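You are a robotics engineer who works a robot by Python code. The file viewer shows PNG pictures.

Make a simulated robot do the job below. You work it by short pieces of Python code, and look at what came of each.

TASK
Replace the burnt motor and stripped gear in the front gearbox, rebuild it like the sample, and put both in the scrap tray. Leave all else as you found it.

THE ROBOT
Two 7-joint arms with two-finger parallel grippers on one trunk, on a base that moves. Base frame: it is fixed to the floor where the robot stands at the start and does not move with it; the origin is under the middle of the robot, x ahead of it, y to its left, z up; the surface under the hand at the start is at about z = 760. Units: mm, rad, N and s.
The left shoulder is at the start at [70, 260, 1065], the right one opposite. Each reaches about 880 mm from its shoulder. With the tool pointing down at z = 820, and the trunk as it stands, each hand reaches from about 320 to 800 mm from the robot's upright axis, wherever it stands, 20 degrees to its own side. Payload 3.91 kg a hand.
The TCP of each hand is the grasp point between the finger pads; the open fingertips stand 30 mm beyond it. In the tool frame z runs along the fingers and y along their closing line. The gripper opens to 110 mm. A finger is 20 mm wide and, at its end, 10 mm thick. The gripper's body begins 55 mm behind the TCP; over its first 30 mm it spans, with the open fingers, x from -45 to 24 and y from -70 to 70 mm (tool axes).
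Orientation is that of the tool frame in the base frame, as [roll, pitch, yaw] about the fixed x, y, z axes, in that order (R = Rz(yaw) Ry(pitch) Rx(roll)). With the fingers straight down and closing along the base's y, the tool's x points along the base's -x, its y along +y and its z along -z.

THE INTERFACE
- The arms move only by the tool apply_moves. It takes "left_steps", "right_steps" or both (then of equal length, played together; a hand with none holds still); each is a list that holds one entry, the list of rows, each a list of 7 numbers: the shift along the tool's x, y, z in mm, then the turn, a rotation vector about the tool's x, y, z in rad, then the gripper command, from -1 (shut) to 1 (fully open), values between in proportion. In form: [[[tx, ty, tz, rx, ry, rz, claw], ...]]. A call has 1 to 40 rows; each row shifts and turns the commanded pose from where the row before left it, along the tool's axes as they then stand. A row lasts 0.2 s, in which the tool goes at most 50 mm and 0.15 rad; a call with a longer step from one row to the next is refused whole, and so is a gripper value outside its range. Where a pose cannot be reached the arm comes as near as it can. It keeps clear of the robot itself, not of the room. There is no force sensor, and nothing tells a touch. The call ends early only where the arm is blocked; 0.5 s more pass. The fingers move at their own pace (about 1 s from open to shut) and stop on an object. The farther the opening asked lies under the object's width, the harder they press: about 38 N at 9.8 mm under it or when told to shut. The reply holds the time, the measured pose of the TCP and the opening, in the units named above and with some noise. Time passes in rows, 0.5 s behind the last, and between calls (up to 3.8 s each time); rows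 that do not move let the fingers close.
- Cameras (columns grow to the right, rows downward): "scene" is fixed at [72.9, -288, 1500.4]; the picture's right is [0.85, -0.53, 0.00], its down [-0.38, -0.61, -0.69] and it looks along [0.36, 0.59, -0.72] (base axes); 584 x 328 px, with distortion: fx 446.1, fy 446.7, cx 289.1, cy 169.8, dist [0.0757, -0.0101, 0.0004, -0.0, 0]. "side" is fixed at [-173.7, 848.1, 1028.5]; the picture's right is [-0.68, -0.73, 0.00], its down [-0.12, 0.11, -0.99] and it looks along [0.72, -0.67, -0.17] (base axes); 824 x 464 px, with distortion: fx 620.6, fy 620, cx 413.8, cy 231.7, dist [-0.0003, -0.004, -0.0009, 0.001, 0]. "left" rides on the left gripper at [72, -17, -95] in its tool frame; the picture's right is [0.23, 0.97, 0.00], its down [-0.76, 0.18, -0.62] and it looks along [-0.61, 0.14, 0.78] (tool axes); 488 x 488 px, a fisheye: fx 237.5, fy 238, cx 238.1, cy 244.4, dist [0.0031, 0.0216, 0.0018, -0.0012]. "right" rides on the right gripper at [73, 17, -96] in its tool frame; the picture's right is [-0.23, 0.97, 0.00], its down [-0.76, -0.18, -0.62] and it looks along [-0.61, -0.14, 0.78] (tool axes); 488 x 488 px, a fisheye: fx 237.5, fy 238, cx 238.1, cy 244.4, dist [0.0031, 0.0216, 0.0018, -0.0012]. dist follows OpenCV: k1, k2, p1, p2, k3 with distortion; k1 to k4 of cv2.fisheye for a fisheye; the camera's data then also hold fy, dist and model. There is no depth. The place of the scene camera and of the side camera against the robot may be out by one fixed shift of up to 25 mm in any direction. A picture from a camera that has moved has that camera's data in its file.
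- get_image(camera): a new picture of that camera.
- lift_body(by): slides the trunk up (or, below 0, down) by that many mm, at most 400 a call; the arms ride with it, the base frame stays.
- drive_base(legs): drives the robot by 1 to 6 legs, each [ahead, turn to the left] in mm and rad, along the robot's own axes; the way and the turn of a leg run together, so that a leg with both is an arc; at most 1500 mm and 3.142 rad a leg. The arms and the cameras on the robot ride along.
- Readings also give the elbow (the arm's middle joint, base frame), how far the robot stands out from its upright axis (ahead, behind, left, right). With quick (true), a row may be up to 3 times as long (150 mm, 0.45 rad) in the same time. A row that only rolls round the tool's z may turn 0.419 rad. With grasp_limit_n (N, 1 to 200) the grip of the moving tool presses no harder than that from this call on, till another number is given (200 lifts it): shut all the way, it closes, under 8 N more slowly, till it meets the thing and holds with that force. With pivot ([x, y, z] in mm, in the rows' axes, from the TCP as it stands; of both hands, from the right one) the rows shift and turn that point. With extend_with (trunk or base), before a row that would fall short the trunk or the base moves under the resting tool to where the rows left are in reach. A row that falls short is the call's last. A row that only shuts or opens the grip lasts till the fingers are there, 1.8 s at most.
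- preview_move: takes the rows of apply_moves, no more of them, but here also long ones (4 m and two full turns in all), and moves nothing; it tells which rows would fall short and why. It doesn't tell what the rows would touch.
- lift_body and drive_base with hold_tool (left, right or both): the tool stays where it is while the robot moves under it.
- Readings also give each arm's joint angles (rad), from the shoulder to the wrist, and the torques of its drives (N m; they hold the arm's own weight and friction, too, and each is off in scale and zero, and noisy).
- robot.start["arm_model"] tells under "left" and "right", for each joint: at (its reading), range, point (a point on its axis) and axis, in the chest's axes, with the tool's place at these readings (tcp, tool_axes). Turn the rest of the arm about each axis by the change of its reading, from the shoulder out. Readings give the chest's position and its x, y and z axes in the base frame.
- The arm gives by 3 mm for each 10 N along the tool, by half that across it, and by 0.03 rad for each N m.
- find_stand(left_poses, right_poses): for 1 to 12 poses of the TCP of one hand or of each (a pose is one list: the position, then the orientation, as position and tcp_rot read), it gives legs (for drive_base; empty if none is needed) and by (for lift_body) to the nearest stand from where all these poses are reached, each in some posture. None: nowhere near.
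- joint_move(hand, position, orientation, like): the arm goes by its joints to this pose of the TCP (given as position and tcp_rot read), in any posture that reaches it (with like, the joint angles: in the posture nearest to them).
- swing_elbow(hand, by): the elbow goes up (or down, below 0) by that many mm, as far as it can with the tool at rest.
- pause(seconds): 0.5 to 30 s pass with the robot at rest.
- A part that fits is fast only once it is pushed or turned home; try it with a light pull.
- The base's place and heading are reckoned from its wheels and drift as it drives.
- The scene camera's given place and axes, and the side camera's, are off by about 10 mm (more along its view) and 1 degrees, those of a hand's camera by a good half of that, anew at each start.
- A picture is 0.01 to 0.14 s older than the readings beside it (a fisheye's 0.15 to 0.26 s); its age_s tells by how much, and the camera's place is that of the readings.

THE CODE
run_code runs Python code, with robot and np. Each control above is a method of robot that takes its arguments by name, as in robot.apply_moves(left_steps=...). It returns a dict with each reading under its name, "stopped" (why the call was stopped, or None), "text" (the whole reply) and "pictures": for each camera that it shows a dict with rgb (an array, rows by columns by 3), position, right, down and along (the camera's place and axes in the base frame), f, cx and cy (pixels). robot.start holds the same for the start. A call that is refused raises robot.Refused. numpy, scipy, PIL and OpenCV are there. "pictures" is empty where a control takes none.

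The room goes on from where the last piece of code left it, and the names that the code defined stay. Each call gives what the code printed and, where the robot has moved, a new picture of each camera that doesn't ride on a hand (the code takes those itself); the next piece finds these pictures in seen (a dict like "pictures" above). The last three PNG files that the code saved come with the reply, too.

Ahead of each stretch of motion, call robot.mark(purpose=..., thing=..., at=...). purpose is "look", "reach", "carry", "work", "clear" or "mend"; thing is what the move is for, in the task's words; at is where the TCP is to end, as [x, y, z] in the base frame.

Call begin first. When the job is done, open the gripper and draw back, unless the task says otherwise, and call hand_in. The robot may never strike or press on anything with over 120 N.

Request:
begin()

```text
The code runs in /workdir/runs/start0.
time: 0.0
left_position: [345.9, 531.2, 991.4]
left_tcp_rot: [3.14, 0.002, 3.141]
left_grip_width: 109.9
left_joint angles: [-0.003, 2.276, -0.058, 2.059, -1.143, 0.583, 2.169]
left_joint torques: [7.84, 16.03, 6.01, -4.77, -0.06, 0.01, 0.21]
left_elbow: [98.1, 549.9, 1308.2]
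right_position: [454.5, 48.8, 1022.8]
right_tcp_rot: [3.141, -0.001, 3.141]
right_grip_width: 110.0
right_joint angles: [2.323, -0.126, -1.869, 1.539, -1.182, 0.757, -3.009]
right_joint torques: [18.2, 7.6, 5.43, -6.44, -0.13, 0.18, -0.07]
right_elbow: [350.4, -179.8, 1313.3]
trunk travel left (down, up): [-575.0, 365.0]
robot x, y, heading: [-0.4, -2.7, 0.002]
stands out: [502.0, 284.0, 630.0, 323.0]
chest position: [0.7, 1.9, 1064.2]
chest axes: [[1.0, 0.0, -0.0001], [0.0, 1.0, -0.0003], [0.0001, 0.0003, 1.0]]
at 0 s; pictures: scene, side
```

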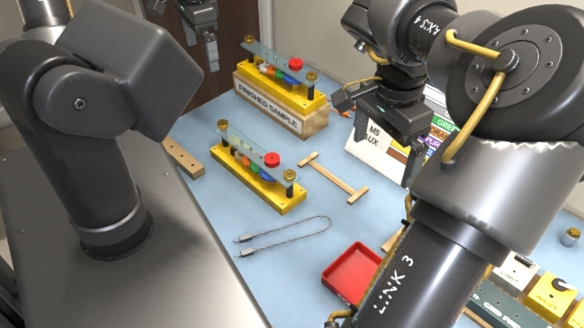

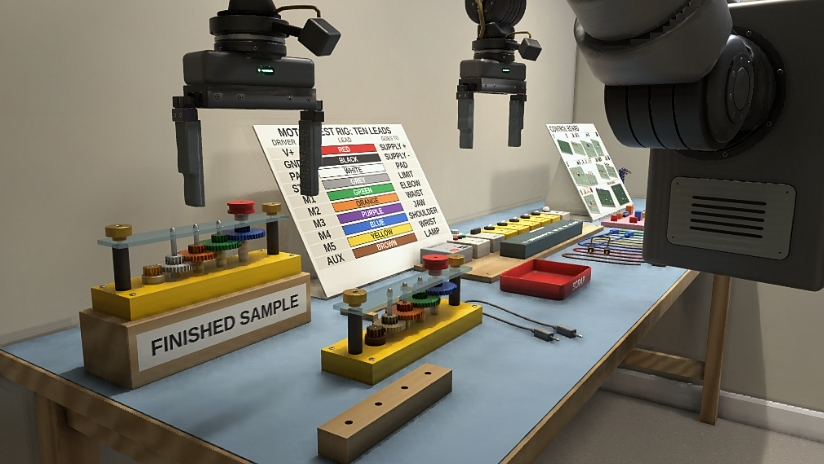

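```python
from PIL import Image
import cv2, json
print(robot.start.keys())
for k,v in robot.start.items():
    if k not in ('pictures','text'): print(k, v)
P={}
for c in ['scene','side','left','right']:
    r=robot.get_image(camera=c)
    p=r['pictures'][c]; P[c]=p
    print(c,{k:v for k,v in p.items() if k!='rgb'})
def save(im,name,s=1,crop=None):
    im=np.asarray(im)
    if crop is not None:
        x0,y0,x1,y1=crop; im=im[y0:y1,x0:x1]
    if s!=1: im=cv2.resize(im,None,fx=s,fy=s,interpolation=cv2.INTER_CUBIC)
    Image.fromarray(im).save(name)
save(P['left']['rgb'],'l.png',2);save(P['right']['rgb'],'r.png',2);save(P['scene']['rgb'],'s.png',2.5)
```

```text
dict_keys(['stopped', 'text', 'time', 'left_position', 'left_tcp_rot', 'left_grip_width', 'left_joint angles', 'left_joint torques', 'left_elbow', 'right_position', 'right_tcp_rot', 'right_grip_width', 'right_joint angles', 'right_joint torques', 'right_elbow', 'trunk travel left (down, up)', 'robot x, y, heading', 'stands out', 'chest position', 'chest axes', 'pictures', 'arm_model'])
stopped None
time 0.0
left_position [345.9, 531.2, 991.4]
left_tcp_rot [3.14, 0.002, 3.141]
left_grip_width 109.9
left_joint angles [-0.003, 2.276, -0.058, 2.059, -1.143, 0.583, 2.169]
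left_joint torques [7.84, 16.03, 6.01, -4.77, -0.06, 0.01, 0.21]
left_elbow [98.1, 549.9, 1308.2]
right_position [454.5, 48.8, 1022.8]
right_tcp_rot [3.141, -0.001, 3.141]
right_grip_width 110.0
right_joint angles [2.323, -0.126, -1.869, 1.539, -1.182, 0.757, -3.009]
right_joint torques [18.2, 7.6, 5.43, -6.44, -0.13, 0.18, -0.07]
right_elbow [350.4, -179.8, 1313.3]
trunk travel left (down, up) [-575.0, 365.0]
robot x, y, heading [-0.4, -2.7, 0.002]
stands out [502.0, 284.0, 630.0, 323.0]
chest position [0.7, 1.9, 1064.2]
chest axes [[1.0, 0.0, -0.0001], [0.0, 1.0, -0.0003], [0.0001, 0.0003, 1.0]]
arm_model {'left': {'at': [-0.00367, 2.27608, -0.05777, 2.05949, -1.14319, 0.58259, 2.16962], 'range': [[-1.15192, 2.96706], [-0.40143, 2.56563], [-2.56563, 2.56563], [0.03491, 2.51327], [-1.46608, 1.46608], [-2.00713, 2.00713], [-3.00197, 3.00197]], 'point': [[69.9, 187.5, 0.1], [69.9, 259.9, 0.2], [70.1, 346.3, 73.8], [101.7, 549.1, 244.1], [320.5, 495.2, 180.8], [344.6, 530.4, 116.0], [344.6, 530.4, 61.0]], 'axis': [[0.0, -1.0, -0.0003], [1.0, 0.0, -0.0034], [-0.0022, -0.7613, -0.6485], [-0.0603, 0.6474, -0.7598], [-0.4706, -0.6897, -0.5503], [-0.826, 0.5637, -0.0001], [-0.0002, -0.0001, 1.0]], 'slides': [False, False, False, False, False, False, False], 'tcp': [344.6, 530.5, -74.0], 'tool_axes': [[-1.0, 0.0, -0.0002], [0.0, 1.0, 0.0001], [0.0002, 0.0001, -1.0]]}, 'right': {'at': [2.32391, -0.12584, -1.8696, 1.5399, -1.18141, 0.75782, -3.00895], 'range': [[-1.15192, 2.96706], [-0.40143, 2.56563], [-2.56563, 2.56563], [0.03491, 2.51327], [-1.46608, 1.46608], [-2.00713, 2.00713], [-3.00197, 3.00197]], 'point': [[69.9, -188.1, 0.0], [69.9, -260.4, 0.0], [152.0, -246.2, 77.0], [347.3, -183.6, 247.6], [401.2, 40.2, 205.0], [454.0, 47.3, 148.7], [454.0, 47.3, 93.7]], 'axis': [[0.0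, -1.0, -0.0003], [0.684, 0.0002, -0.7295], [0.7237, 0.1253, 0.6786], [-0.6806, 0.2919, 0.672], [0.7199, 0.0959, 0.6875], [-0.1324, 0.9912, 0.0003], [0.0002, 0.0004, -1.0]], 'slides': [False, False, False, False, False, False, False], 'tcp': [454.1, 47.3, -41.3], 'tool_axes': [[-1.0, -0.0001, -0.0002], [-0.0001, 1.0, 0.0004], [0.0002, 0.0004, -1.0]]}}
scene {'position': array([  72.9, -288. , 1500.4]), 'right': array([ 0.8492, -0.5281,  0.    ]), 'down': array([-0.3825, -0.615 , -0.6895]), 'along': array([ 0.3642,  0.5855, -0.7243]), 'f': 446.1, 'cx': 289.1, 'cy': 169.8, 'fy': 446.7, 'dist': array([ 0.0757, -0.0101,  0.0004, -0.    ,  0.    ]), 'model': 'radial', 'age_s': 0.041}
side {'position': array([-173.7,  848.1, 1028.5]), 'right': array([-0.6839, -0.7296,  0.    ]), 'down': array([-0.1211,  0.1135, -0.9861]), 'along': array([ 0.7195, -0.6744, -0.166 ]), 'f': 620.6, 'cx': 413.8, 'cy': 231.7, 'fy': 620.0, 'dist': array([-0.0003, -0.004 , -0.0009,  0.001 ,  0.    ]), 'model': 'radial', 'age_s': 0.017}
left {'position': array([ 273.3,  513.9, 1086.7]), 'right': array([-0.226 ,  0.9741, -0.0022]), 'down': array([0.7607, 0.1779, 0.6243]), 'along': array([ 0.6085,  0.1395, -0.7812]), 'f': 237.5, 'cx': 238.1, 'cy': 244.4, 'fy': 238.0, 'dist': array([ 0.0031,  0.0216,  0.0018, -0.0012]), 'model': 'fisheye', 'age_s': 0.24}
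right {'position': array([ 382.1,   65.2, 1119.4]), 'right': array([ 2.275e-01,  9.738e-01, -9.000e-04]), 'down': array([ 0.7614, -0.1773,  0.6236]), 'along': array([ 0.607 , -0.1426, -0.7818]), 'f': 237.5, 'cx': 238.1, 'cy': 244.4, 'fy': 238.0, 'dist': array([ 0.0031,  0.0216,  0.0018, -0.0012]), 'model': 'fisheye', 'age_s': 0.211}
at 0 s; pictures: l.png, r.png, s.png
```

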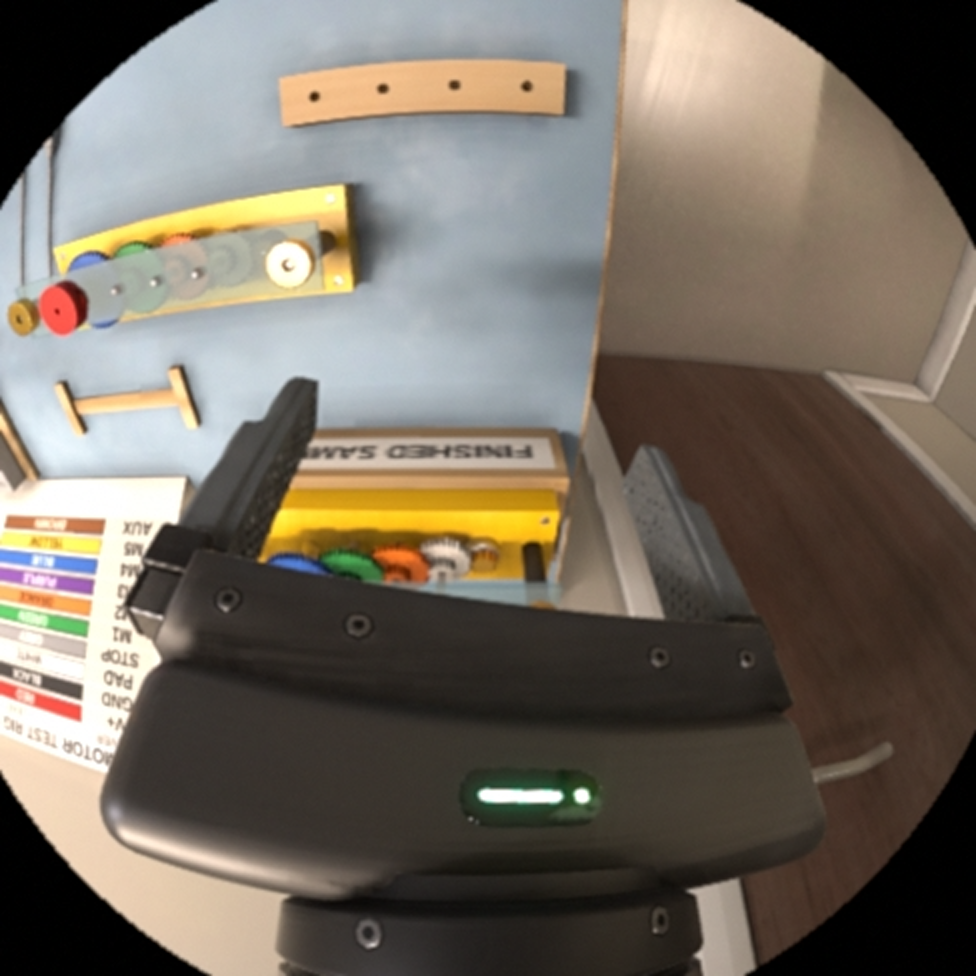

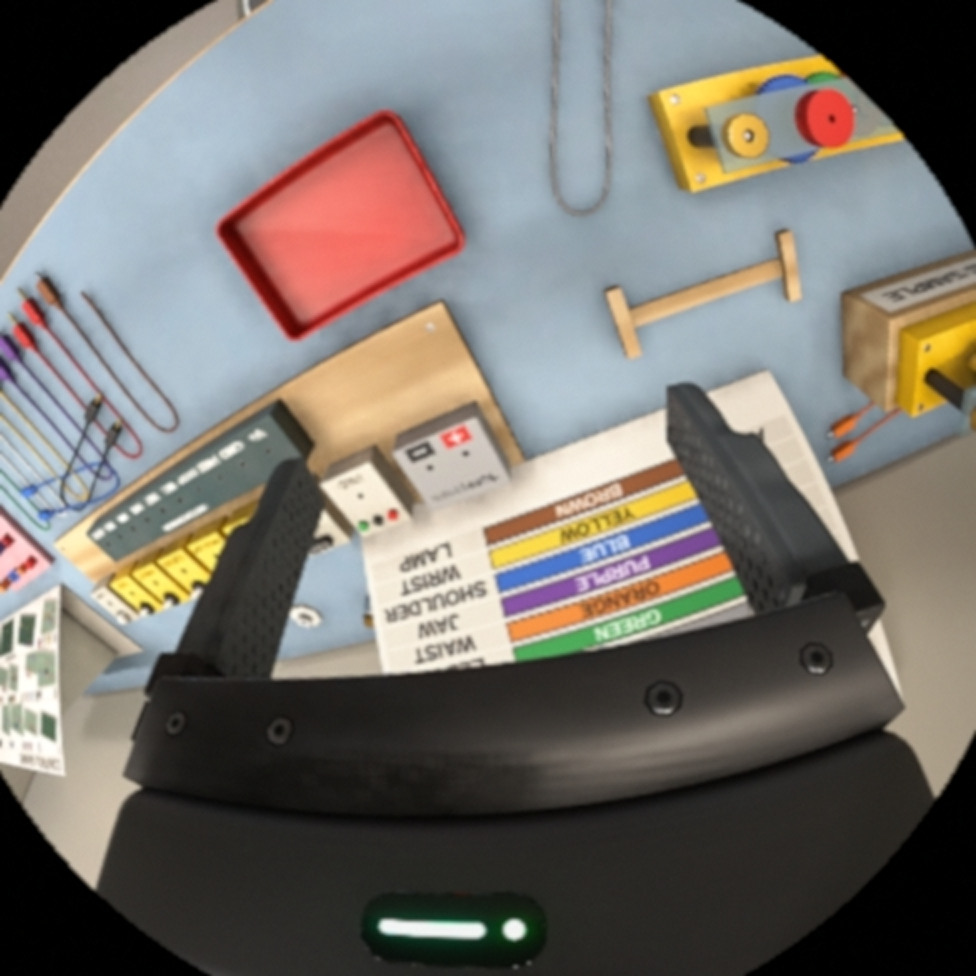

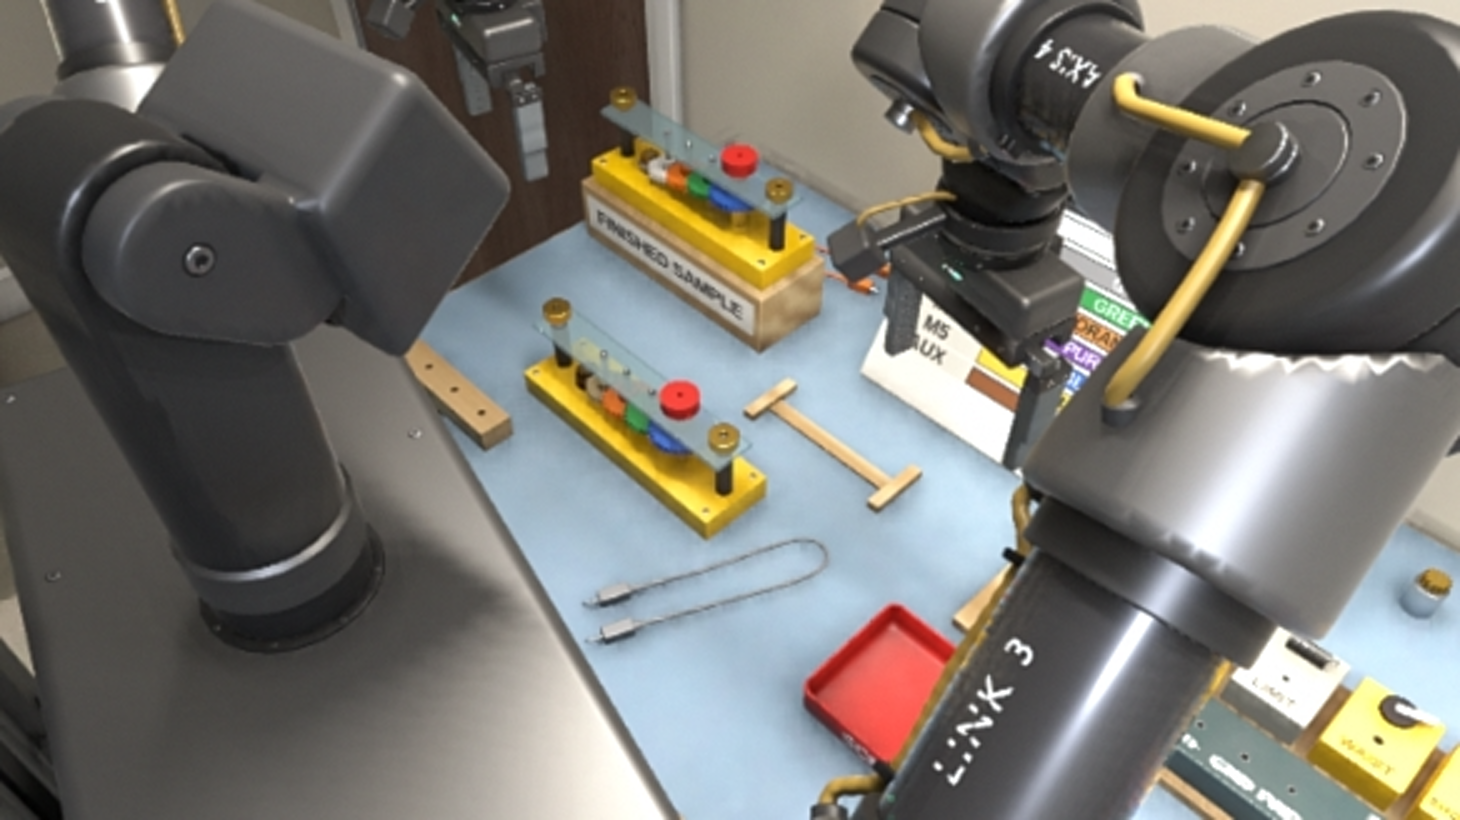

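```python
save(P['side']['rgb'],'a.png',5,(300,230,520,400));save(P['side']['rgb'],'b.png',5,(70,180,330,400));save(P['side']['rgb'],'c.png',4,(410,100,700,340))
```

```text
at 0 s; pictures: a.png, b.png, c.png
```

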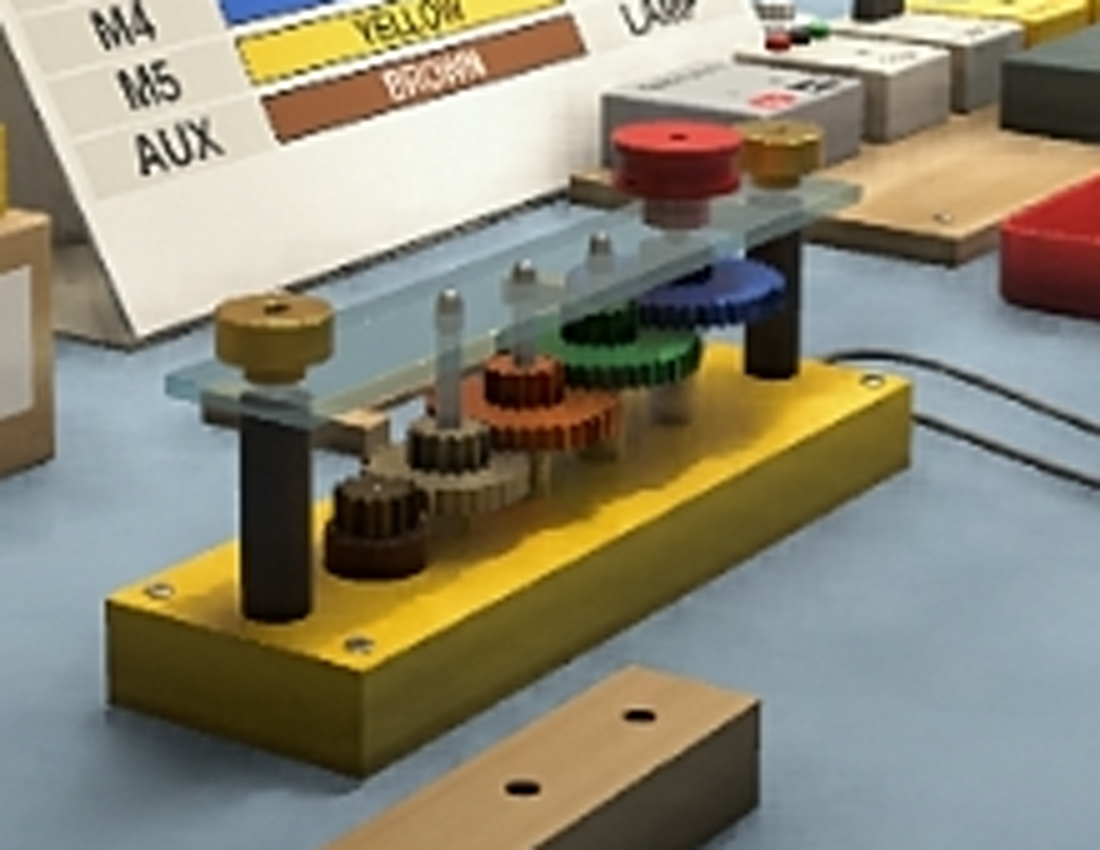

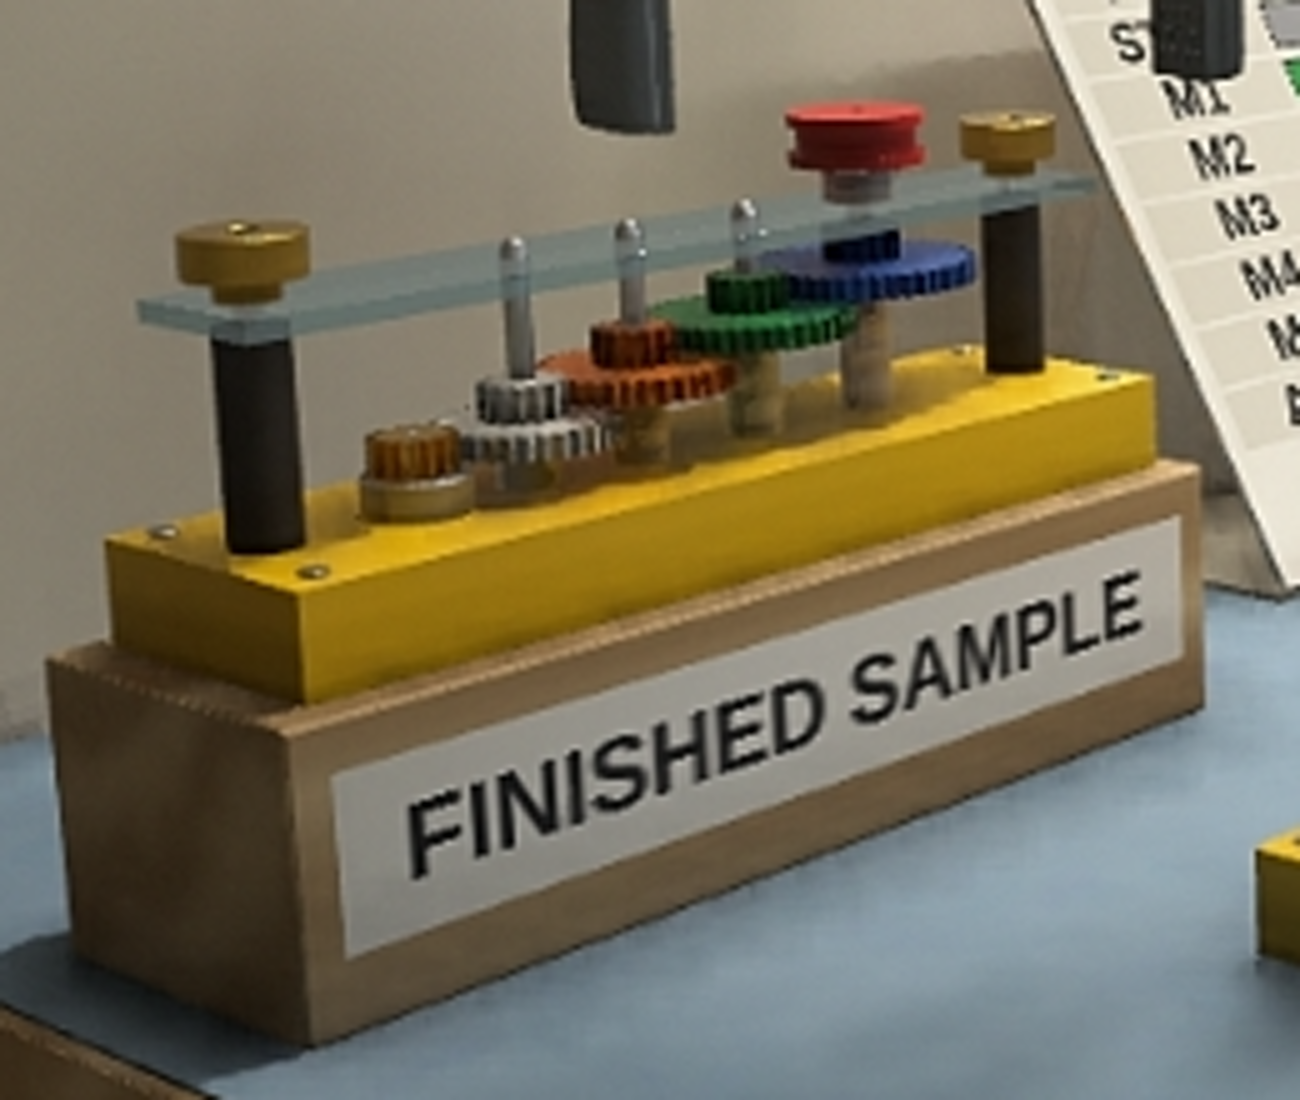

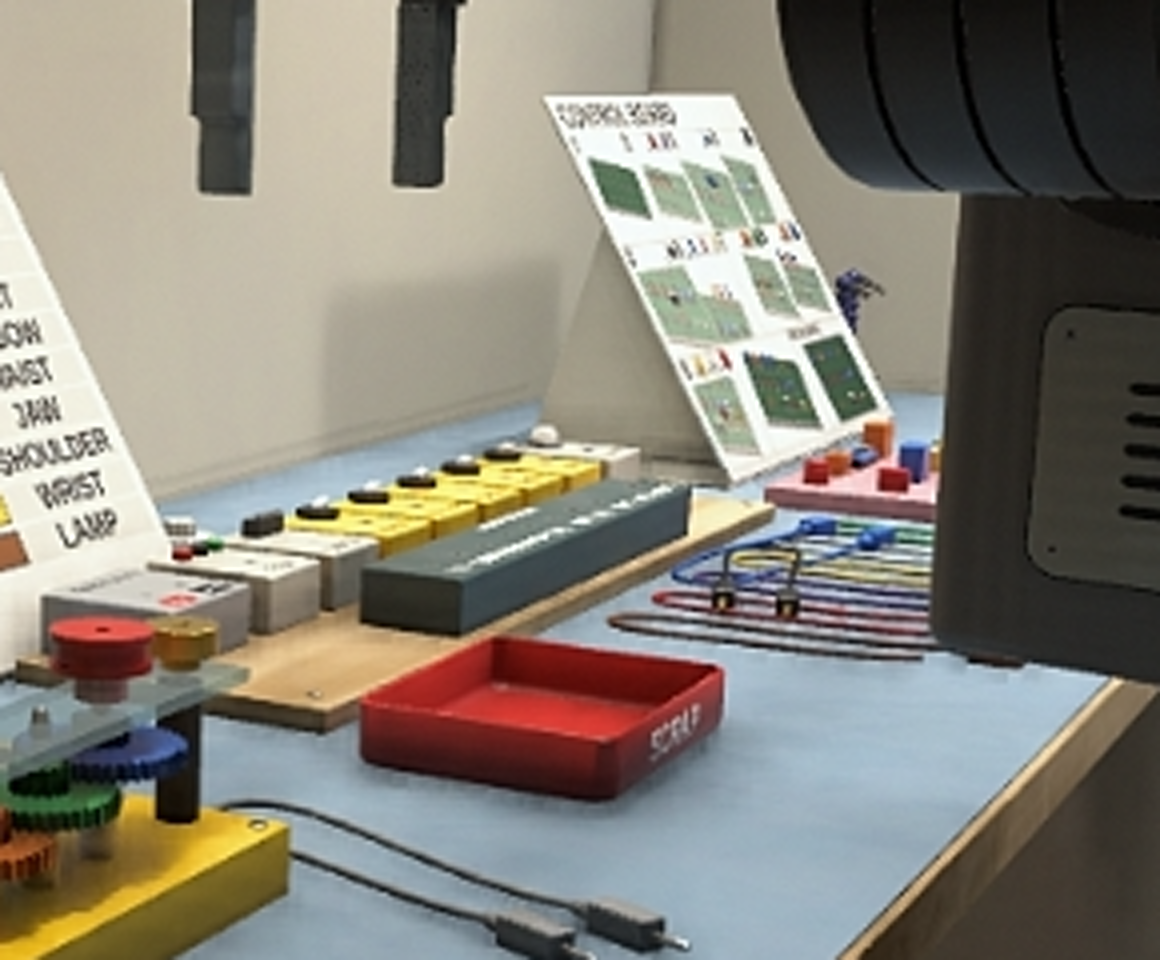

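```python
from scipy.spatial.transform import Rotation as Rot
from scipy.optimize import least_squares
def proj(p,X):
    X=np.atleast_2d(np.asarray(X,float)); d=X-p['position']
    x=d@p['right'];y=d@p['down'];z=d@p['along'];k=p['dist']
    if p['model']=='fisheye':
        r=np.hypot(x,y);th=np.arctan2(r,z);t=th*(1+k[0]*th**2+k[1]*th**4+k[2]*th**6+k[3]*th**8)
        s=t/np.maximum(r,1e-9);u=x*s;v=y*s
    else:
        a=x/z;b=y/z;r2=a*a+b*b;g=1+k[0]*r2+k[1]*r2**2+k[4]*r2**3
        u=a*g+2*k[2]*a*b+k[3]*(r2+2*a*a);v=b*g+k[2]*(r2+2*b*b)+2*k[3]*a*b
    return np.stack([u*p['f']+p['cx'],v*p['fy']+p['cy']],1)
def ray(p,uv):
    u=(uv[0]-p['cx'])/p['f'];v=(uv[1]-p['cy'])/p['fy'];k=p['dist']
    if p['model']=='fisheye':
        t=np.hypot(u,v);th=t
        for i in range(30): th=t/(1+k[0]*th**2+k[1]*th**4+k[2]*th**6+k[3]*th**8)
        d=np.array([u/t*np.sin(th),v/t*np.sin(th),np.cos(th)])
    else:
        a,b=u,v
        for i in range(30):
            r2=a*a+b*b;g=1+k[0]*r2+k[1]*r2**2+k[4]*r2**3
            a,b=(u-2*k[2]*a*b-k[3]*(r2+2*a*a))/g,(v-k[2]*(r2+2*b*b)-2*k[3]*a*b)/g
        d=np.array([a,b,1.])
    w=d[0]*p['right']+d[1]*p['down']+d[2]*p['along']
    return w/np.linalg.norm(w)
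def onz(p,uv,z):
    w=ray(p,uv);return p['position']+w*(z-p['position'][2])/w[2]
def tri(obs):
    A=np.zeros((3,3));b=np.zeros(3)
    for p,uv in obs:
        w=ray(p,uv);M=np.eye(3)-np.outer(w,w);A+=M;b+=M@p['position']
    X=np.linalg.solve(A,b)
    return X,[np.round(proj(p,X)[0]-uv,1) for p,uv in obs]
np.set_printoptions(precision=2,suppress=True,linewidth=160)
def zoom(p,name,crop,s,grid=10,marks=None):
    im=p['rgb'] if isinstance(p,dict) else p
    x0,y0,x1,y1=[int(v) for v in crop]
    x0=max(x0,0);y0=max(y0,0);x1=min(x1,im.shape[1]);y1=min(y1,im.shape[0])
    z=cv2.resize(np.ascontiguousarray(im[y0:y1,x0:x1]),None,fx=s,fy=s,interpolation=cv2.INTER_CUBIC)
    if grid:
        for x in range((x0//grid+1)*grid,x1,grid):
            X=int((x-x0+.5)*s);cv2.line(z,(X,0),(X,8),(255,0,255),1);cv2.putText(z,str(x),(X-12,20),0,.38,(255,0,255),1)
        for y in range((y0//grid+1)*grid,y1,grid):
            Y=int((y-y0+.5)*s);cv2.line(z,(0,Y),(8,Y),(255,0,255),1);cv2.putText(z,str(y),(10,Y+4),0,.38,(255,0,255),1)
    if marks is not None:
        for m in marks:
            c=(int(round((m[0]-x0+.5)*s-.5)),int(round((m[1]-y0+.5)*s-.5)));cv2.circle(z,c,1,(255,0,255),-1)
    if name: Image.fromarray(z).save(name)
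    return z
def multi(c,n=8):
    ps=[robot.get_image(camera=c)['pictures'][c] for i in range(n)]
    q=dict(ps[-1]);q['rgb']=np.clip(np.mean([p['rgb'].astype(float) for p in ps],0)+.5,0,255).astype(np.uint8)
    for k in ['position','right','down','along']: q[k]=np.mean([p[k] for p in ps],0)
    return q
P={c:multi(c) for c in ['scene','side','left','right']}
P0=dict(P)
zoom(P['left'],'a.png',(0,20,300,230),4);zoom(P['right'],'b.png',(290,10,488,240),5);zoom(P['scene'],'c.png',(150,20,400,230),5)
print(robot.get_image(camera='left')['text'])
```

```text
taken
at 0 s; pictures: a.png, b.png, c.png
```

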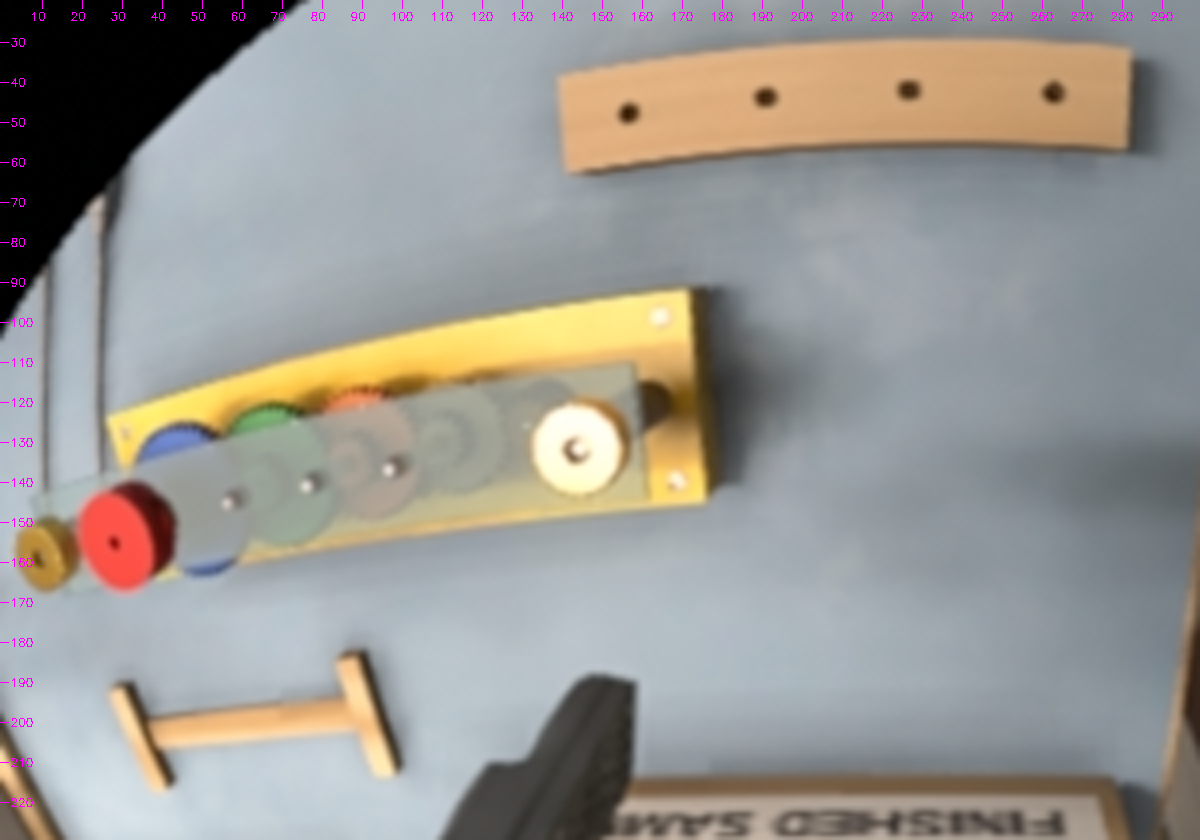

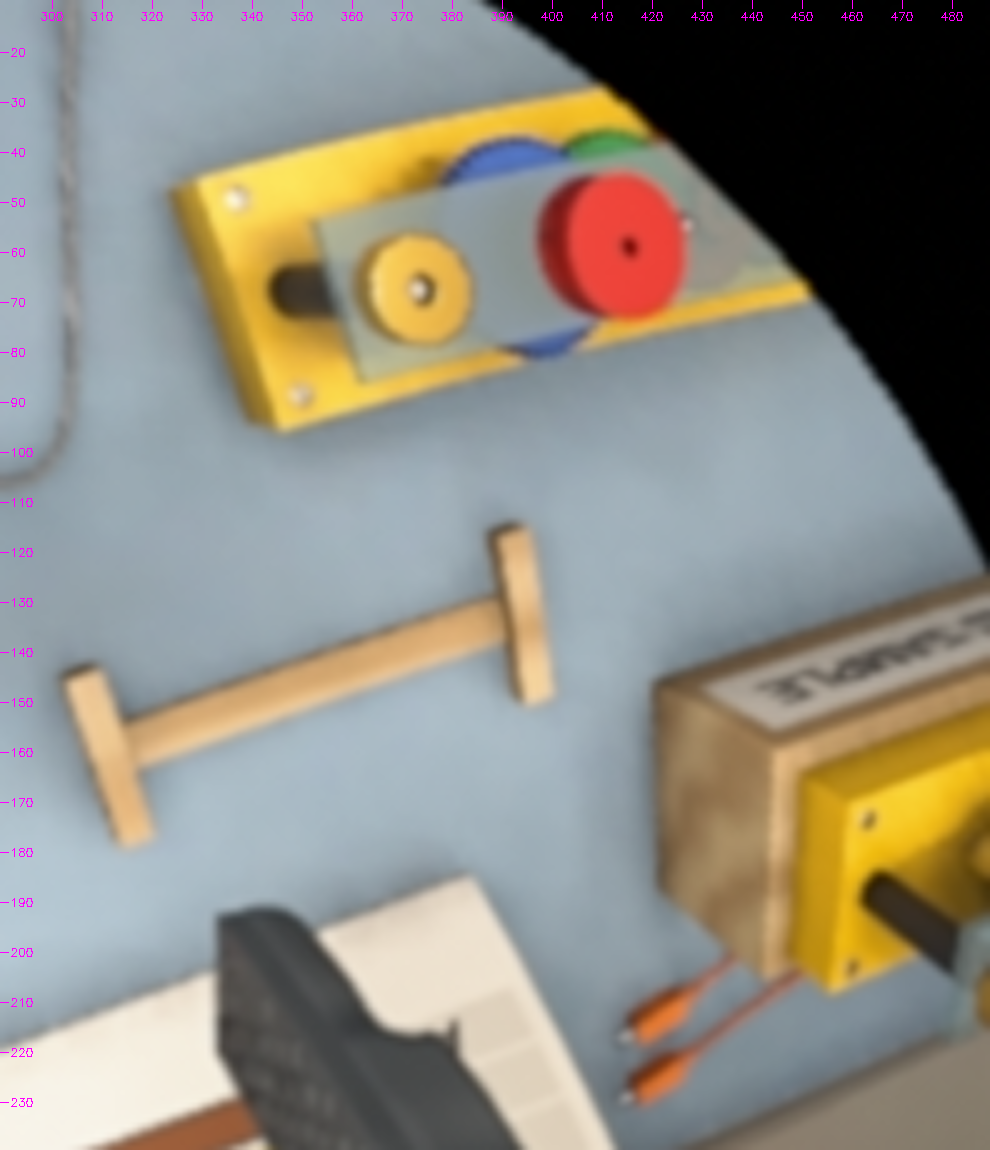

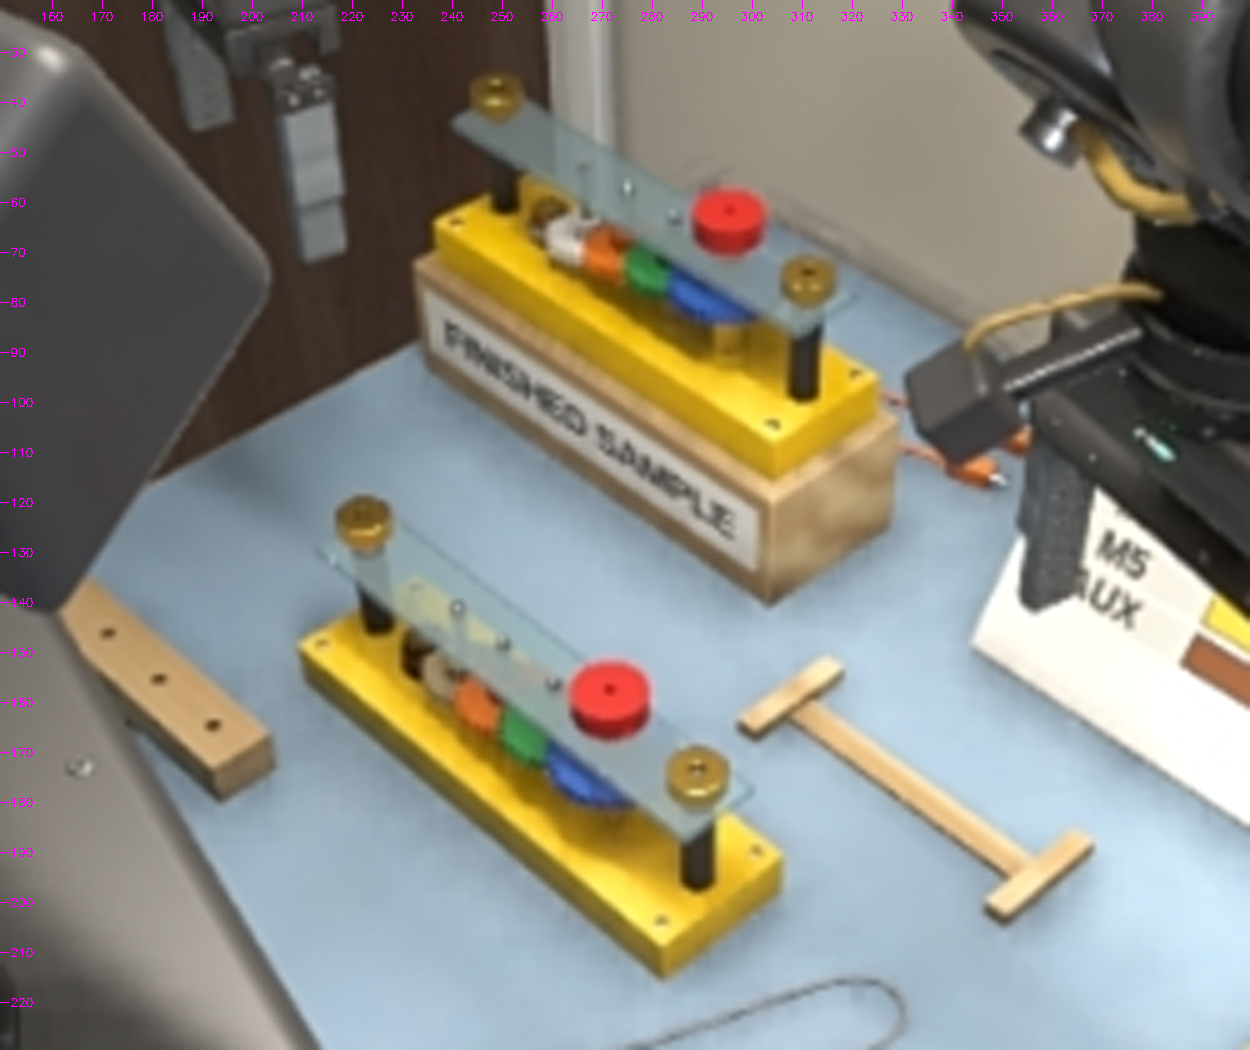

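```python
def U(X,Y,s,o): return np.array([(X+.5)/s-.5+o[0],(Y+.5)/s-.5+o[1]])
L=lambda X,Y:U(X,Y,4,(0,20));R_=lambda X,Y:U(X,Y,5,(290,10));S=lambda X,Y:U(X,Y,5,(150,20));D=lambda X,Y:U(X,Y,5,(300,230))
obs0={
'sNL':dict(left=L(660,317),scene=S(322,643),side=D(359,644)),
'sFL':dict(left=L(677,481),side=D(160,591)),
'sNR':dict(left=L(126,433),right=R_(235,198),scene=S(661,921),side=D(873,380)),
'sFR':dict(right=R_(301,395),scene=S(757,851)),
'nutL':dict(left=L(578,448),scene=S(364,513),side=D(276,308)),
'nutR':dict(left=L(38,558),right=R_(422,289),scene=S(698,768),side=D(783,131)),
'red':dict(left=L(114,543),right=R_(630,246),scene=S(609,689),side=D(679,137)),
't1':dict(left=L(393,467),scene=S(458,607),side=D(449,295)),
't2':dict(left=L(311,483),scene=S(503,644),side=D(523,266)),
't3':dict(left=L(232,500),scene=S(554,685),side=D(599,236)),
'h1':dict(left=L(628,113),scene=S(213,725),side=D(639,715)),
'h2':dict(left=L(765,97),scene=S(159,679),side=D(522,788)),
'h3':dict(left=L(909,90),scene=S(108,633)),
}
for k,o in obs0.items():
    X,e=tri([(P0[c],uv) for c,uv in o.items()]);print(k,X,list(o),e)
zoom(P['right'],'a.png',(110,260,230,350),8);zoom(P['scene'],'b.png',(480,190,584,328),7);zoom(P['side'],'c.png',(400,195,500,275),10)
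```

```text
sNL [316.69 438.17 785.69] ['left', 'scene', 'side'] [array([5.8, 7.7]), array([-1.4,  1.2]), array([ 8.8, -3.2])]
sFL [367.22 451.48 784.93] ['left', 'side'] [array([6.6, 5.8]), array([10.6, -0.9])]
sNR [363.1  212.26 786.25] ['left', 'right', 'scene', 'side'] [array([1.5, 3. ]), array([7.3, 6.2]), array([-1.3,  2. ]), array([ 9.8, -0.2])]
sFR [406.89 201.66 819.04] ['right', 'scene'] [array([ 0.7, -0.5]), array([0.5, 0.3])]
nutL [345.28 437.53 852.59] ['left', 'scene', 'side'] [array([5.5, 9.6]), array([-1.7,  0.8]), array([ 8.5, -1.1])]
nutR [388.46 225.74 852.91] ['left', 'right', 'scene', 'side'] [array([1.7, 3.7]), array([6. , 6.2]), array([-1.8,  1.5]), array([8.2, 0.9])]
red [377.09 277.43 861.1 ] ['left', 'right', 'scene', 'side'] [array([2.9, 3.9]), array([4.1, 6.5]), array([-2.2,  0.9]), array([8.8, 0.5])]
t1 [358.81 375.27 840.77] ['left', 'scene', 'side'] [array([4.6, 8. ]), array([-1.6,  0. ]), array([ 8.1, -0.3])]
t2 [365.25 345.54 840.83] ['left', 'scene', 'side'] [array([4.2, 7.4]), array([-1.4, -0.4]), array([8. , 0.2])]
t3 [372.23 313.19 840.92] ['left', 'scene', 'side'] [array([3.6, 6.9]), array([-1.4, -0.9]), array([7.8, 0.8])]
h1 [253.64 417.48 784.16] ['left', 'scene', 'side'] [array([5.5, 7.2]), array([-1.4,  1.1]), array([ 7.7, -4.7])]
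h2 [244.63 457.69 783.17] ['left', 'scene', 'side'] [array([5.8, 7.8]), array([-1.4,  1.3]), array([ 8.6, -5. ])]
h3 [233.53 489.03 795.73] ['left', 'scene'] [array([-2.2,  3.5]), array([-2.1,  0.2])]
at 0 s; pictures: a.png, b.png, c.png
```

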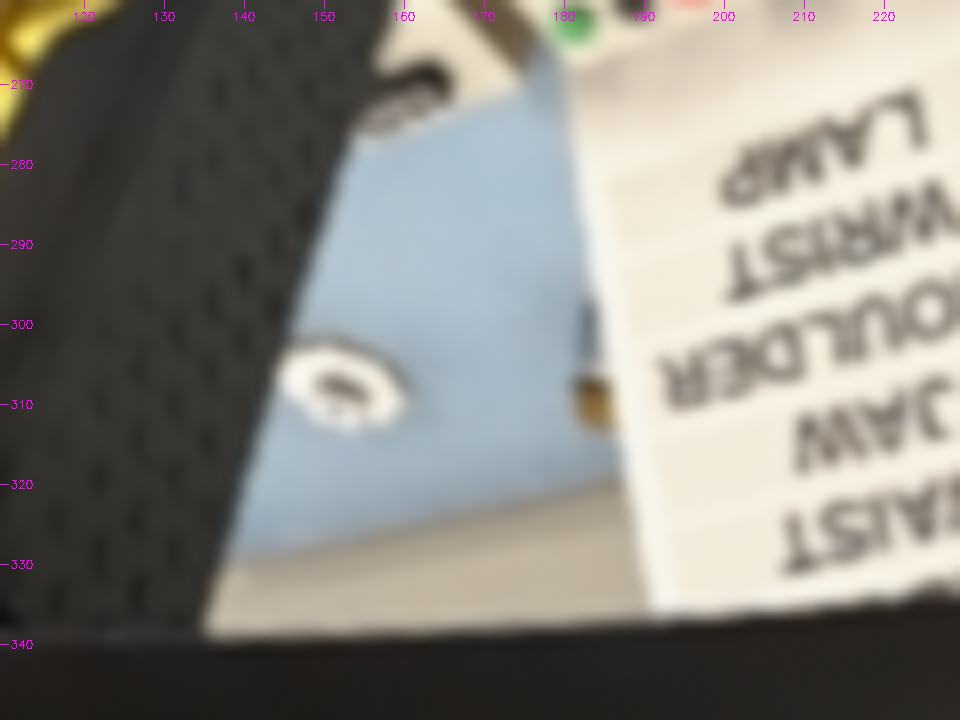

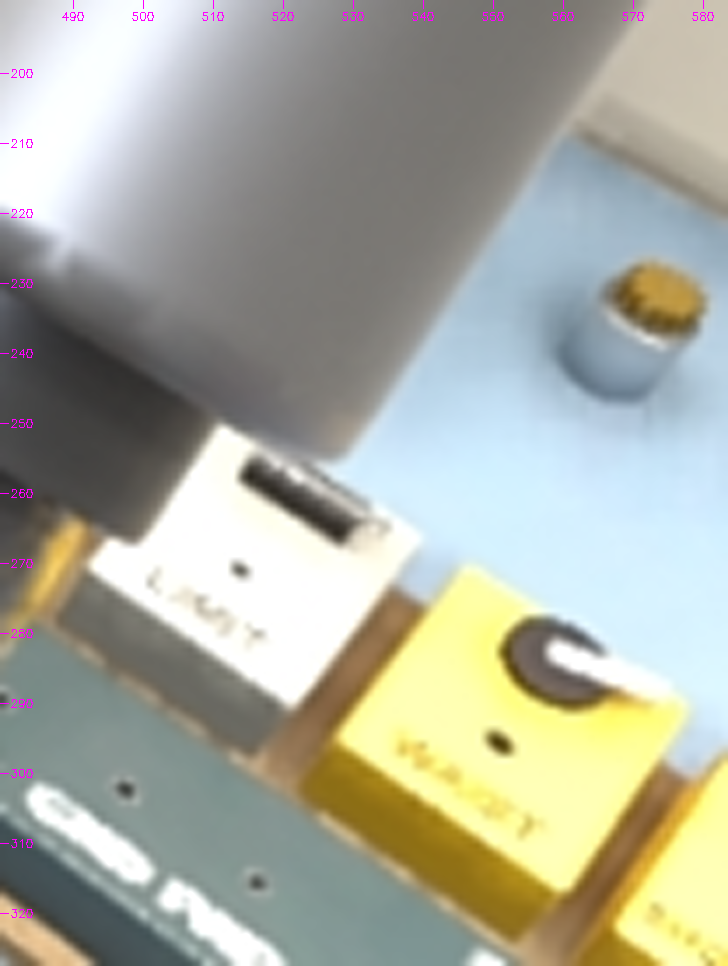

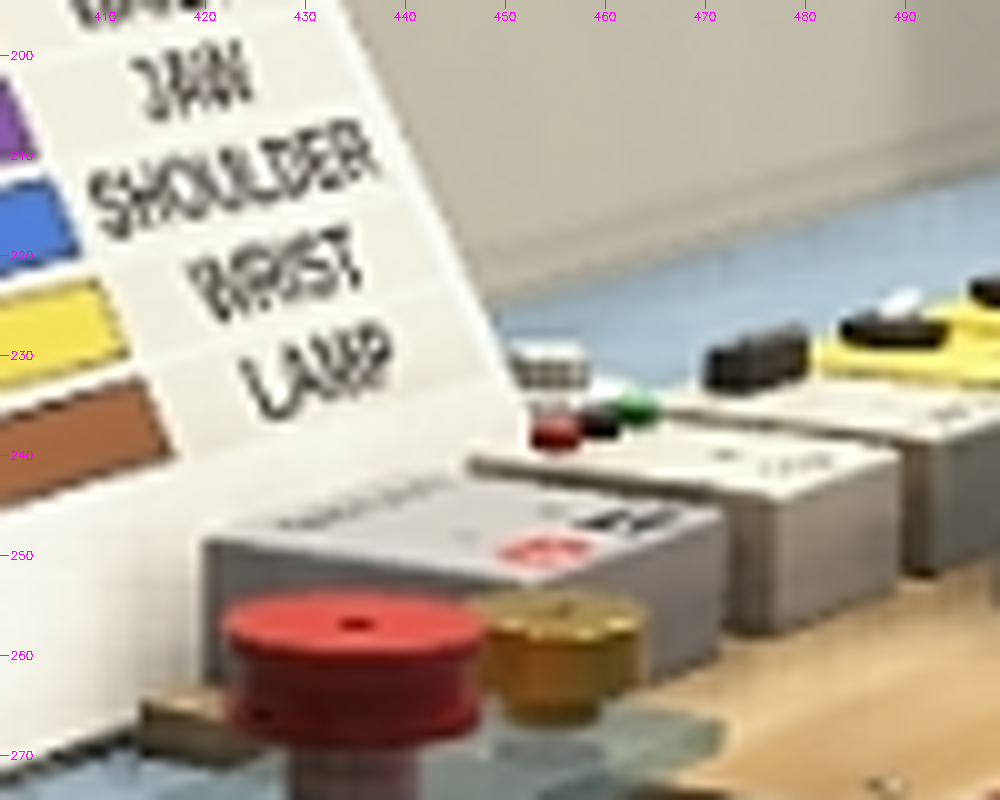

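```python
def pose(r,h):
    return np.array(r[h+'_position'],float),Rot.from_euler('xyz',r[h+'_tcp_rot']).as_matrix()
r=robot.get_image(camera='left');print(r.keys())
ps=[robot.get_image(camera='left')['pictures']['left'] for i in range(6)]
print(np.array([np.r_[p['position'],p['along']*1000] for p in ps]))
def tips(T,w):
    p,Rm=T
    return np.array([p+Rm@np.array([sx*10,sy*(w/2+t),30]) for sy in(-1,1) for t in (0,10) for sx in(-1,1)])
TL=pose(robot.start,'left');TR=pose(robot.start,'right')
zoom(P['side'],'a.png',(160,80,340,220),6,marks=proj(P['side'],tips(TL,110)))
zoom(P['side'],'b.png',(440,70,540,160),10,marks=proj(P['side'],tips(TR,110)))
zoom(P['left'],'c.png',(60,170,400,340),4,marks=proj(P['left'],tips(TL,110)))
```

```text
dict_keys(['stopped', 'text', 'taken', 'pictures'])
[[ 273.3  513.9 1086.7  608.5  139.5 -781.2]
 [ 273.3  513.9 1086.7  608.5  139.5 -781.2]
 [ 273.3  513.9 1086.7  608.5  139.5 -781.2]
 [ 273.3  513.9 1086.7  608.5  139.5 -781.2]
 [ 273.3  513.9 1086.7  608.5  139.5 -781.2]
 [ 273.3  513.9 1086.7  608.5  139.5 -781.2]]
at 0 s; pictures: a.png, b.png, c.png
```

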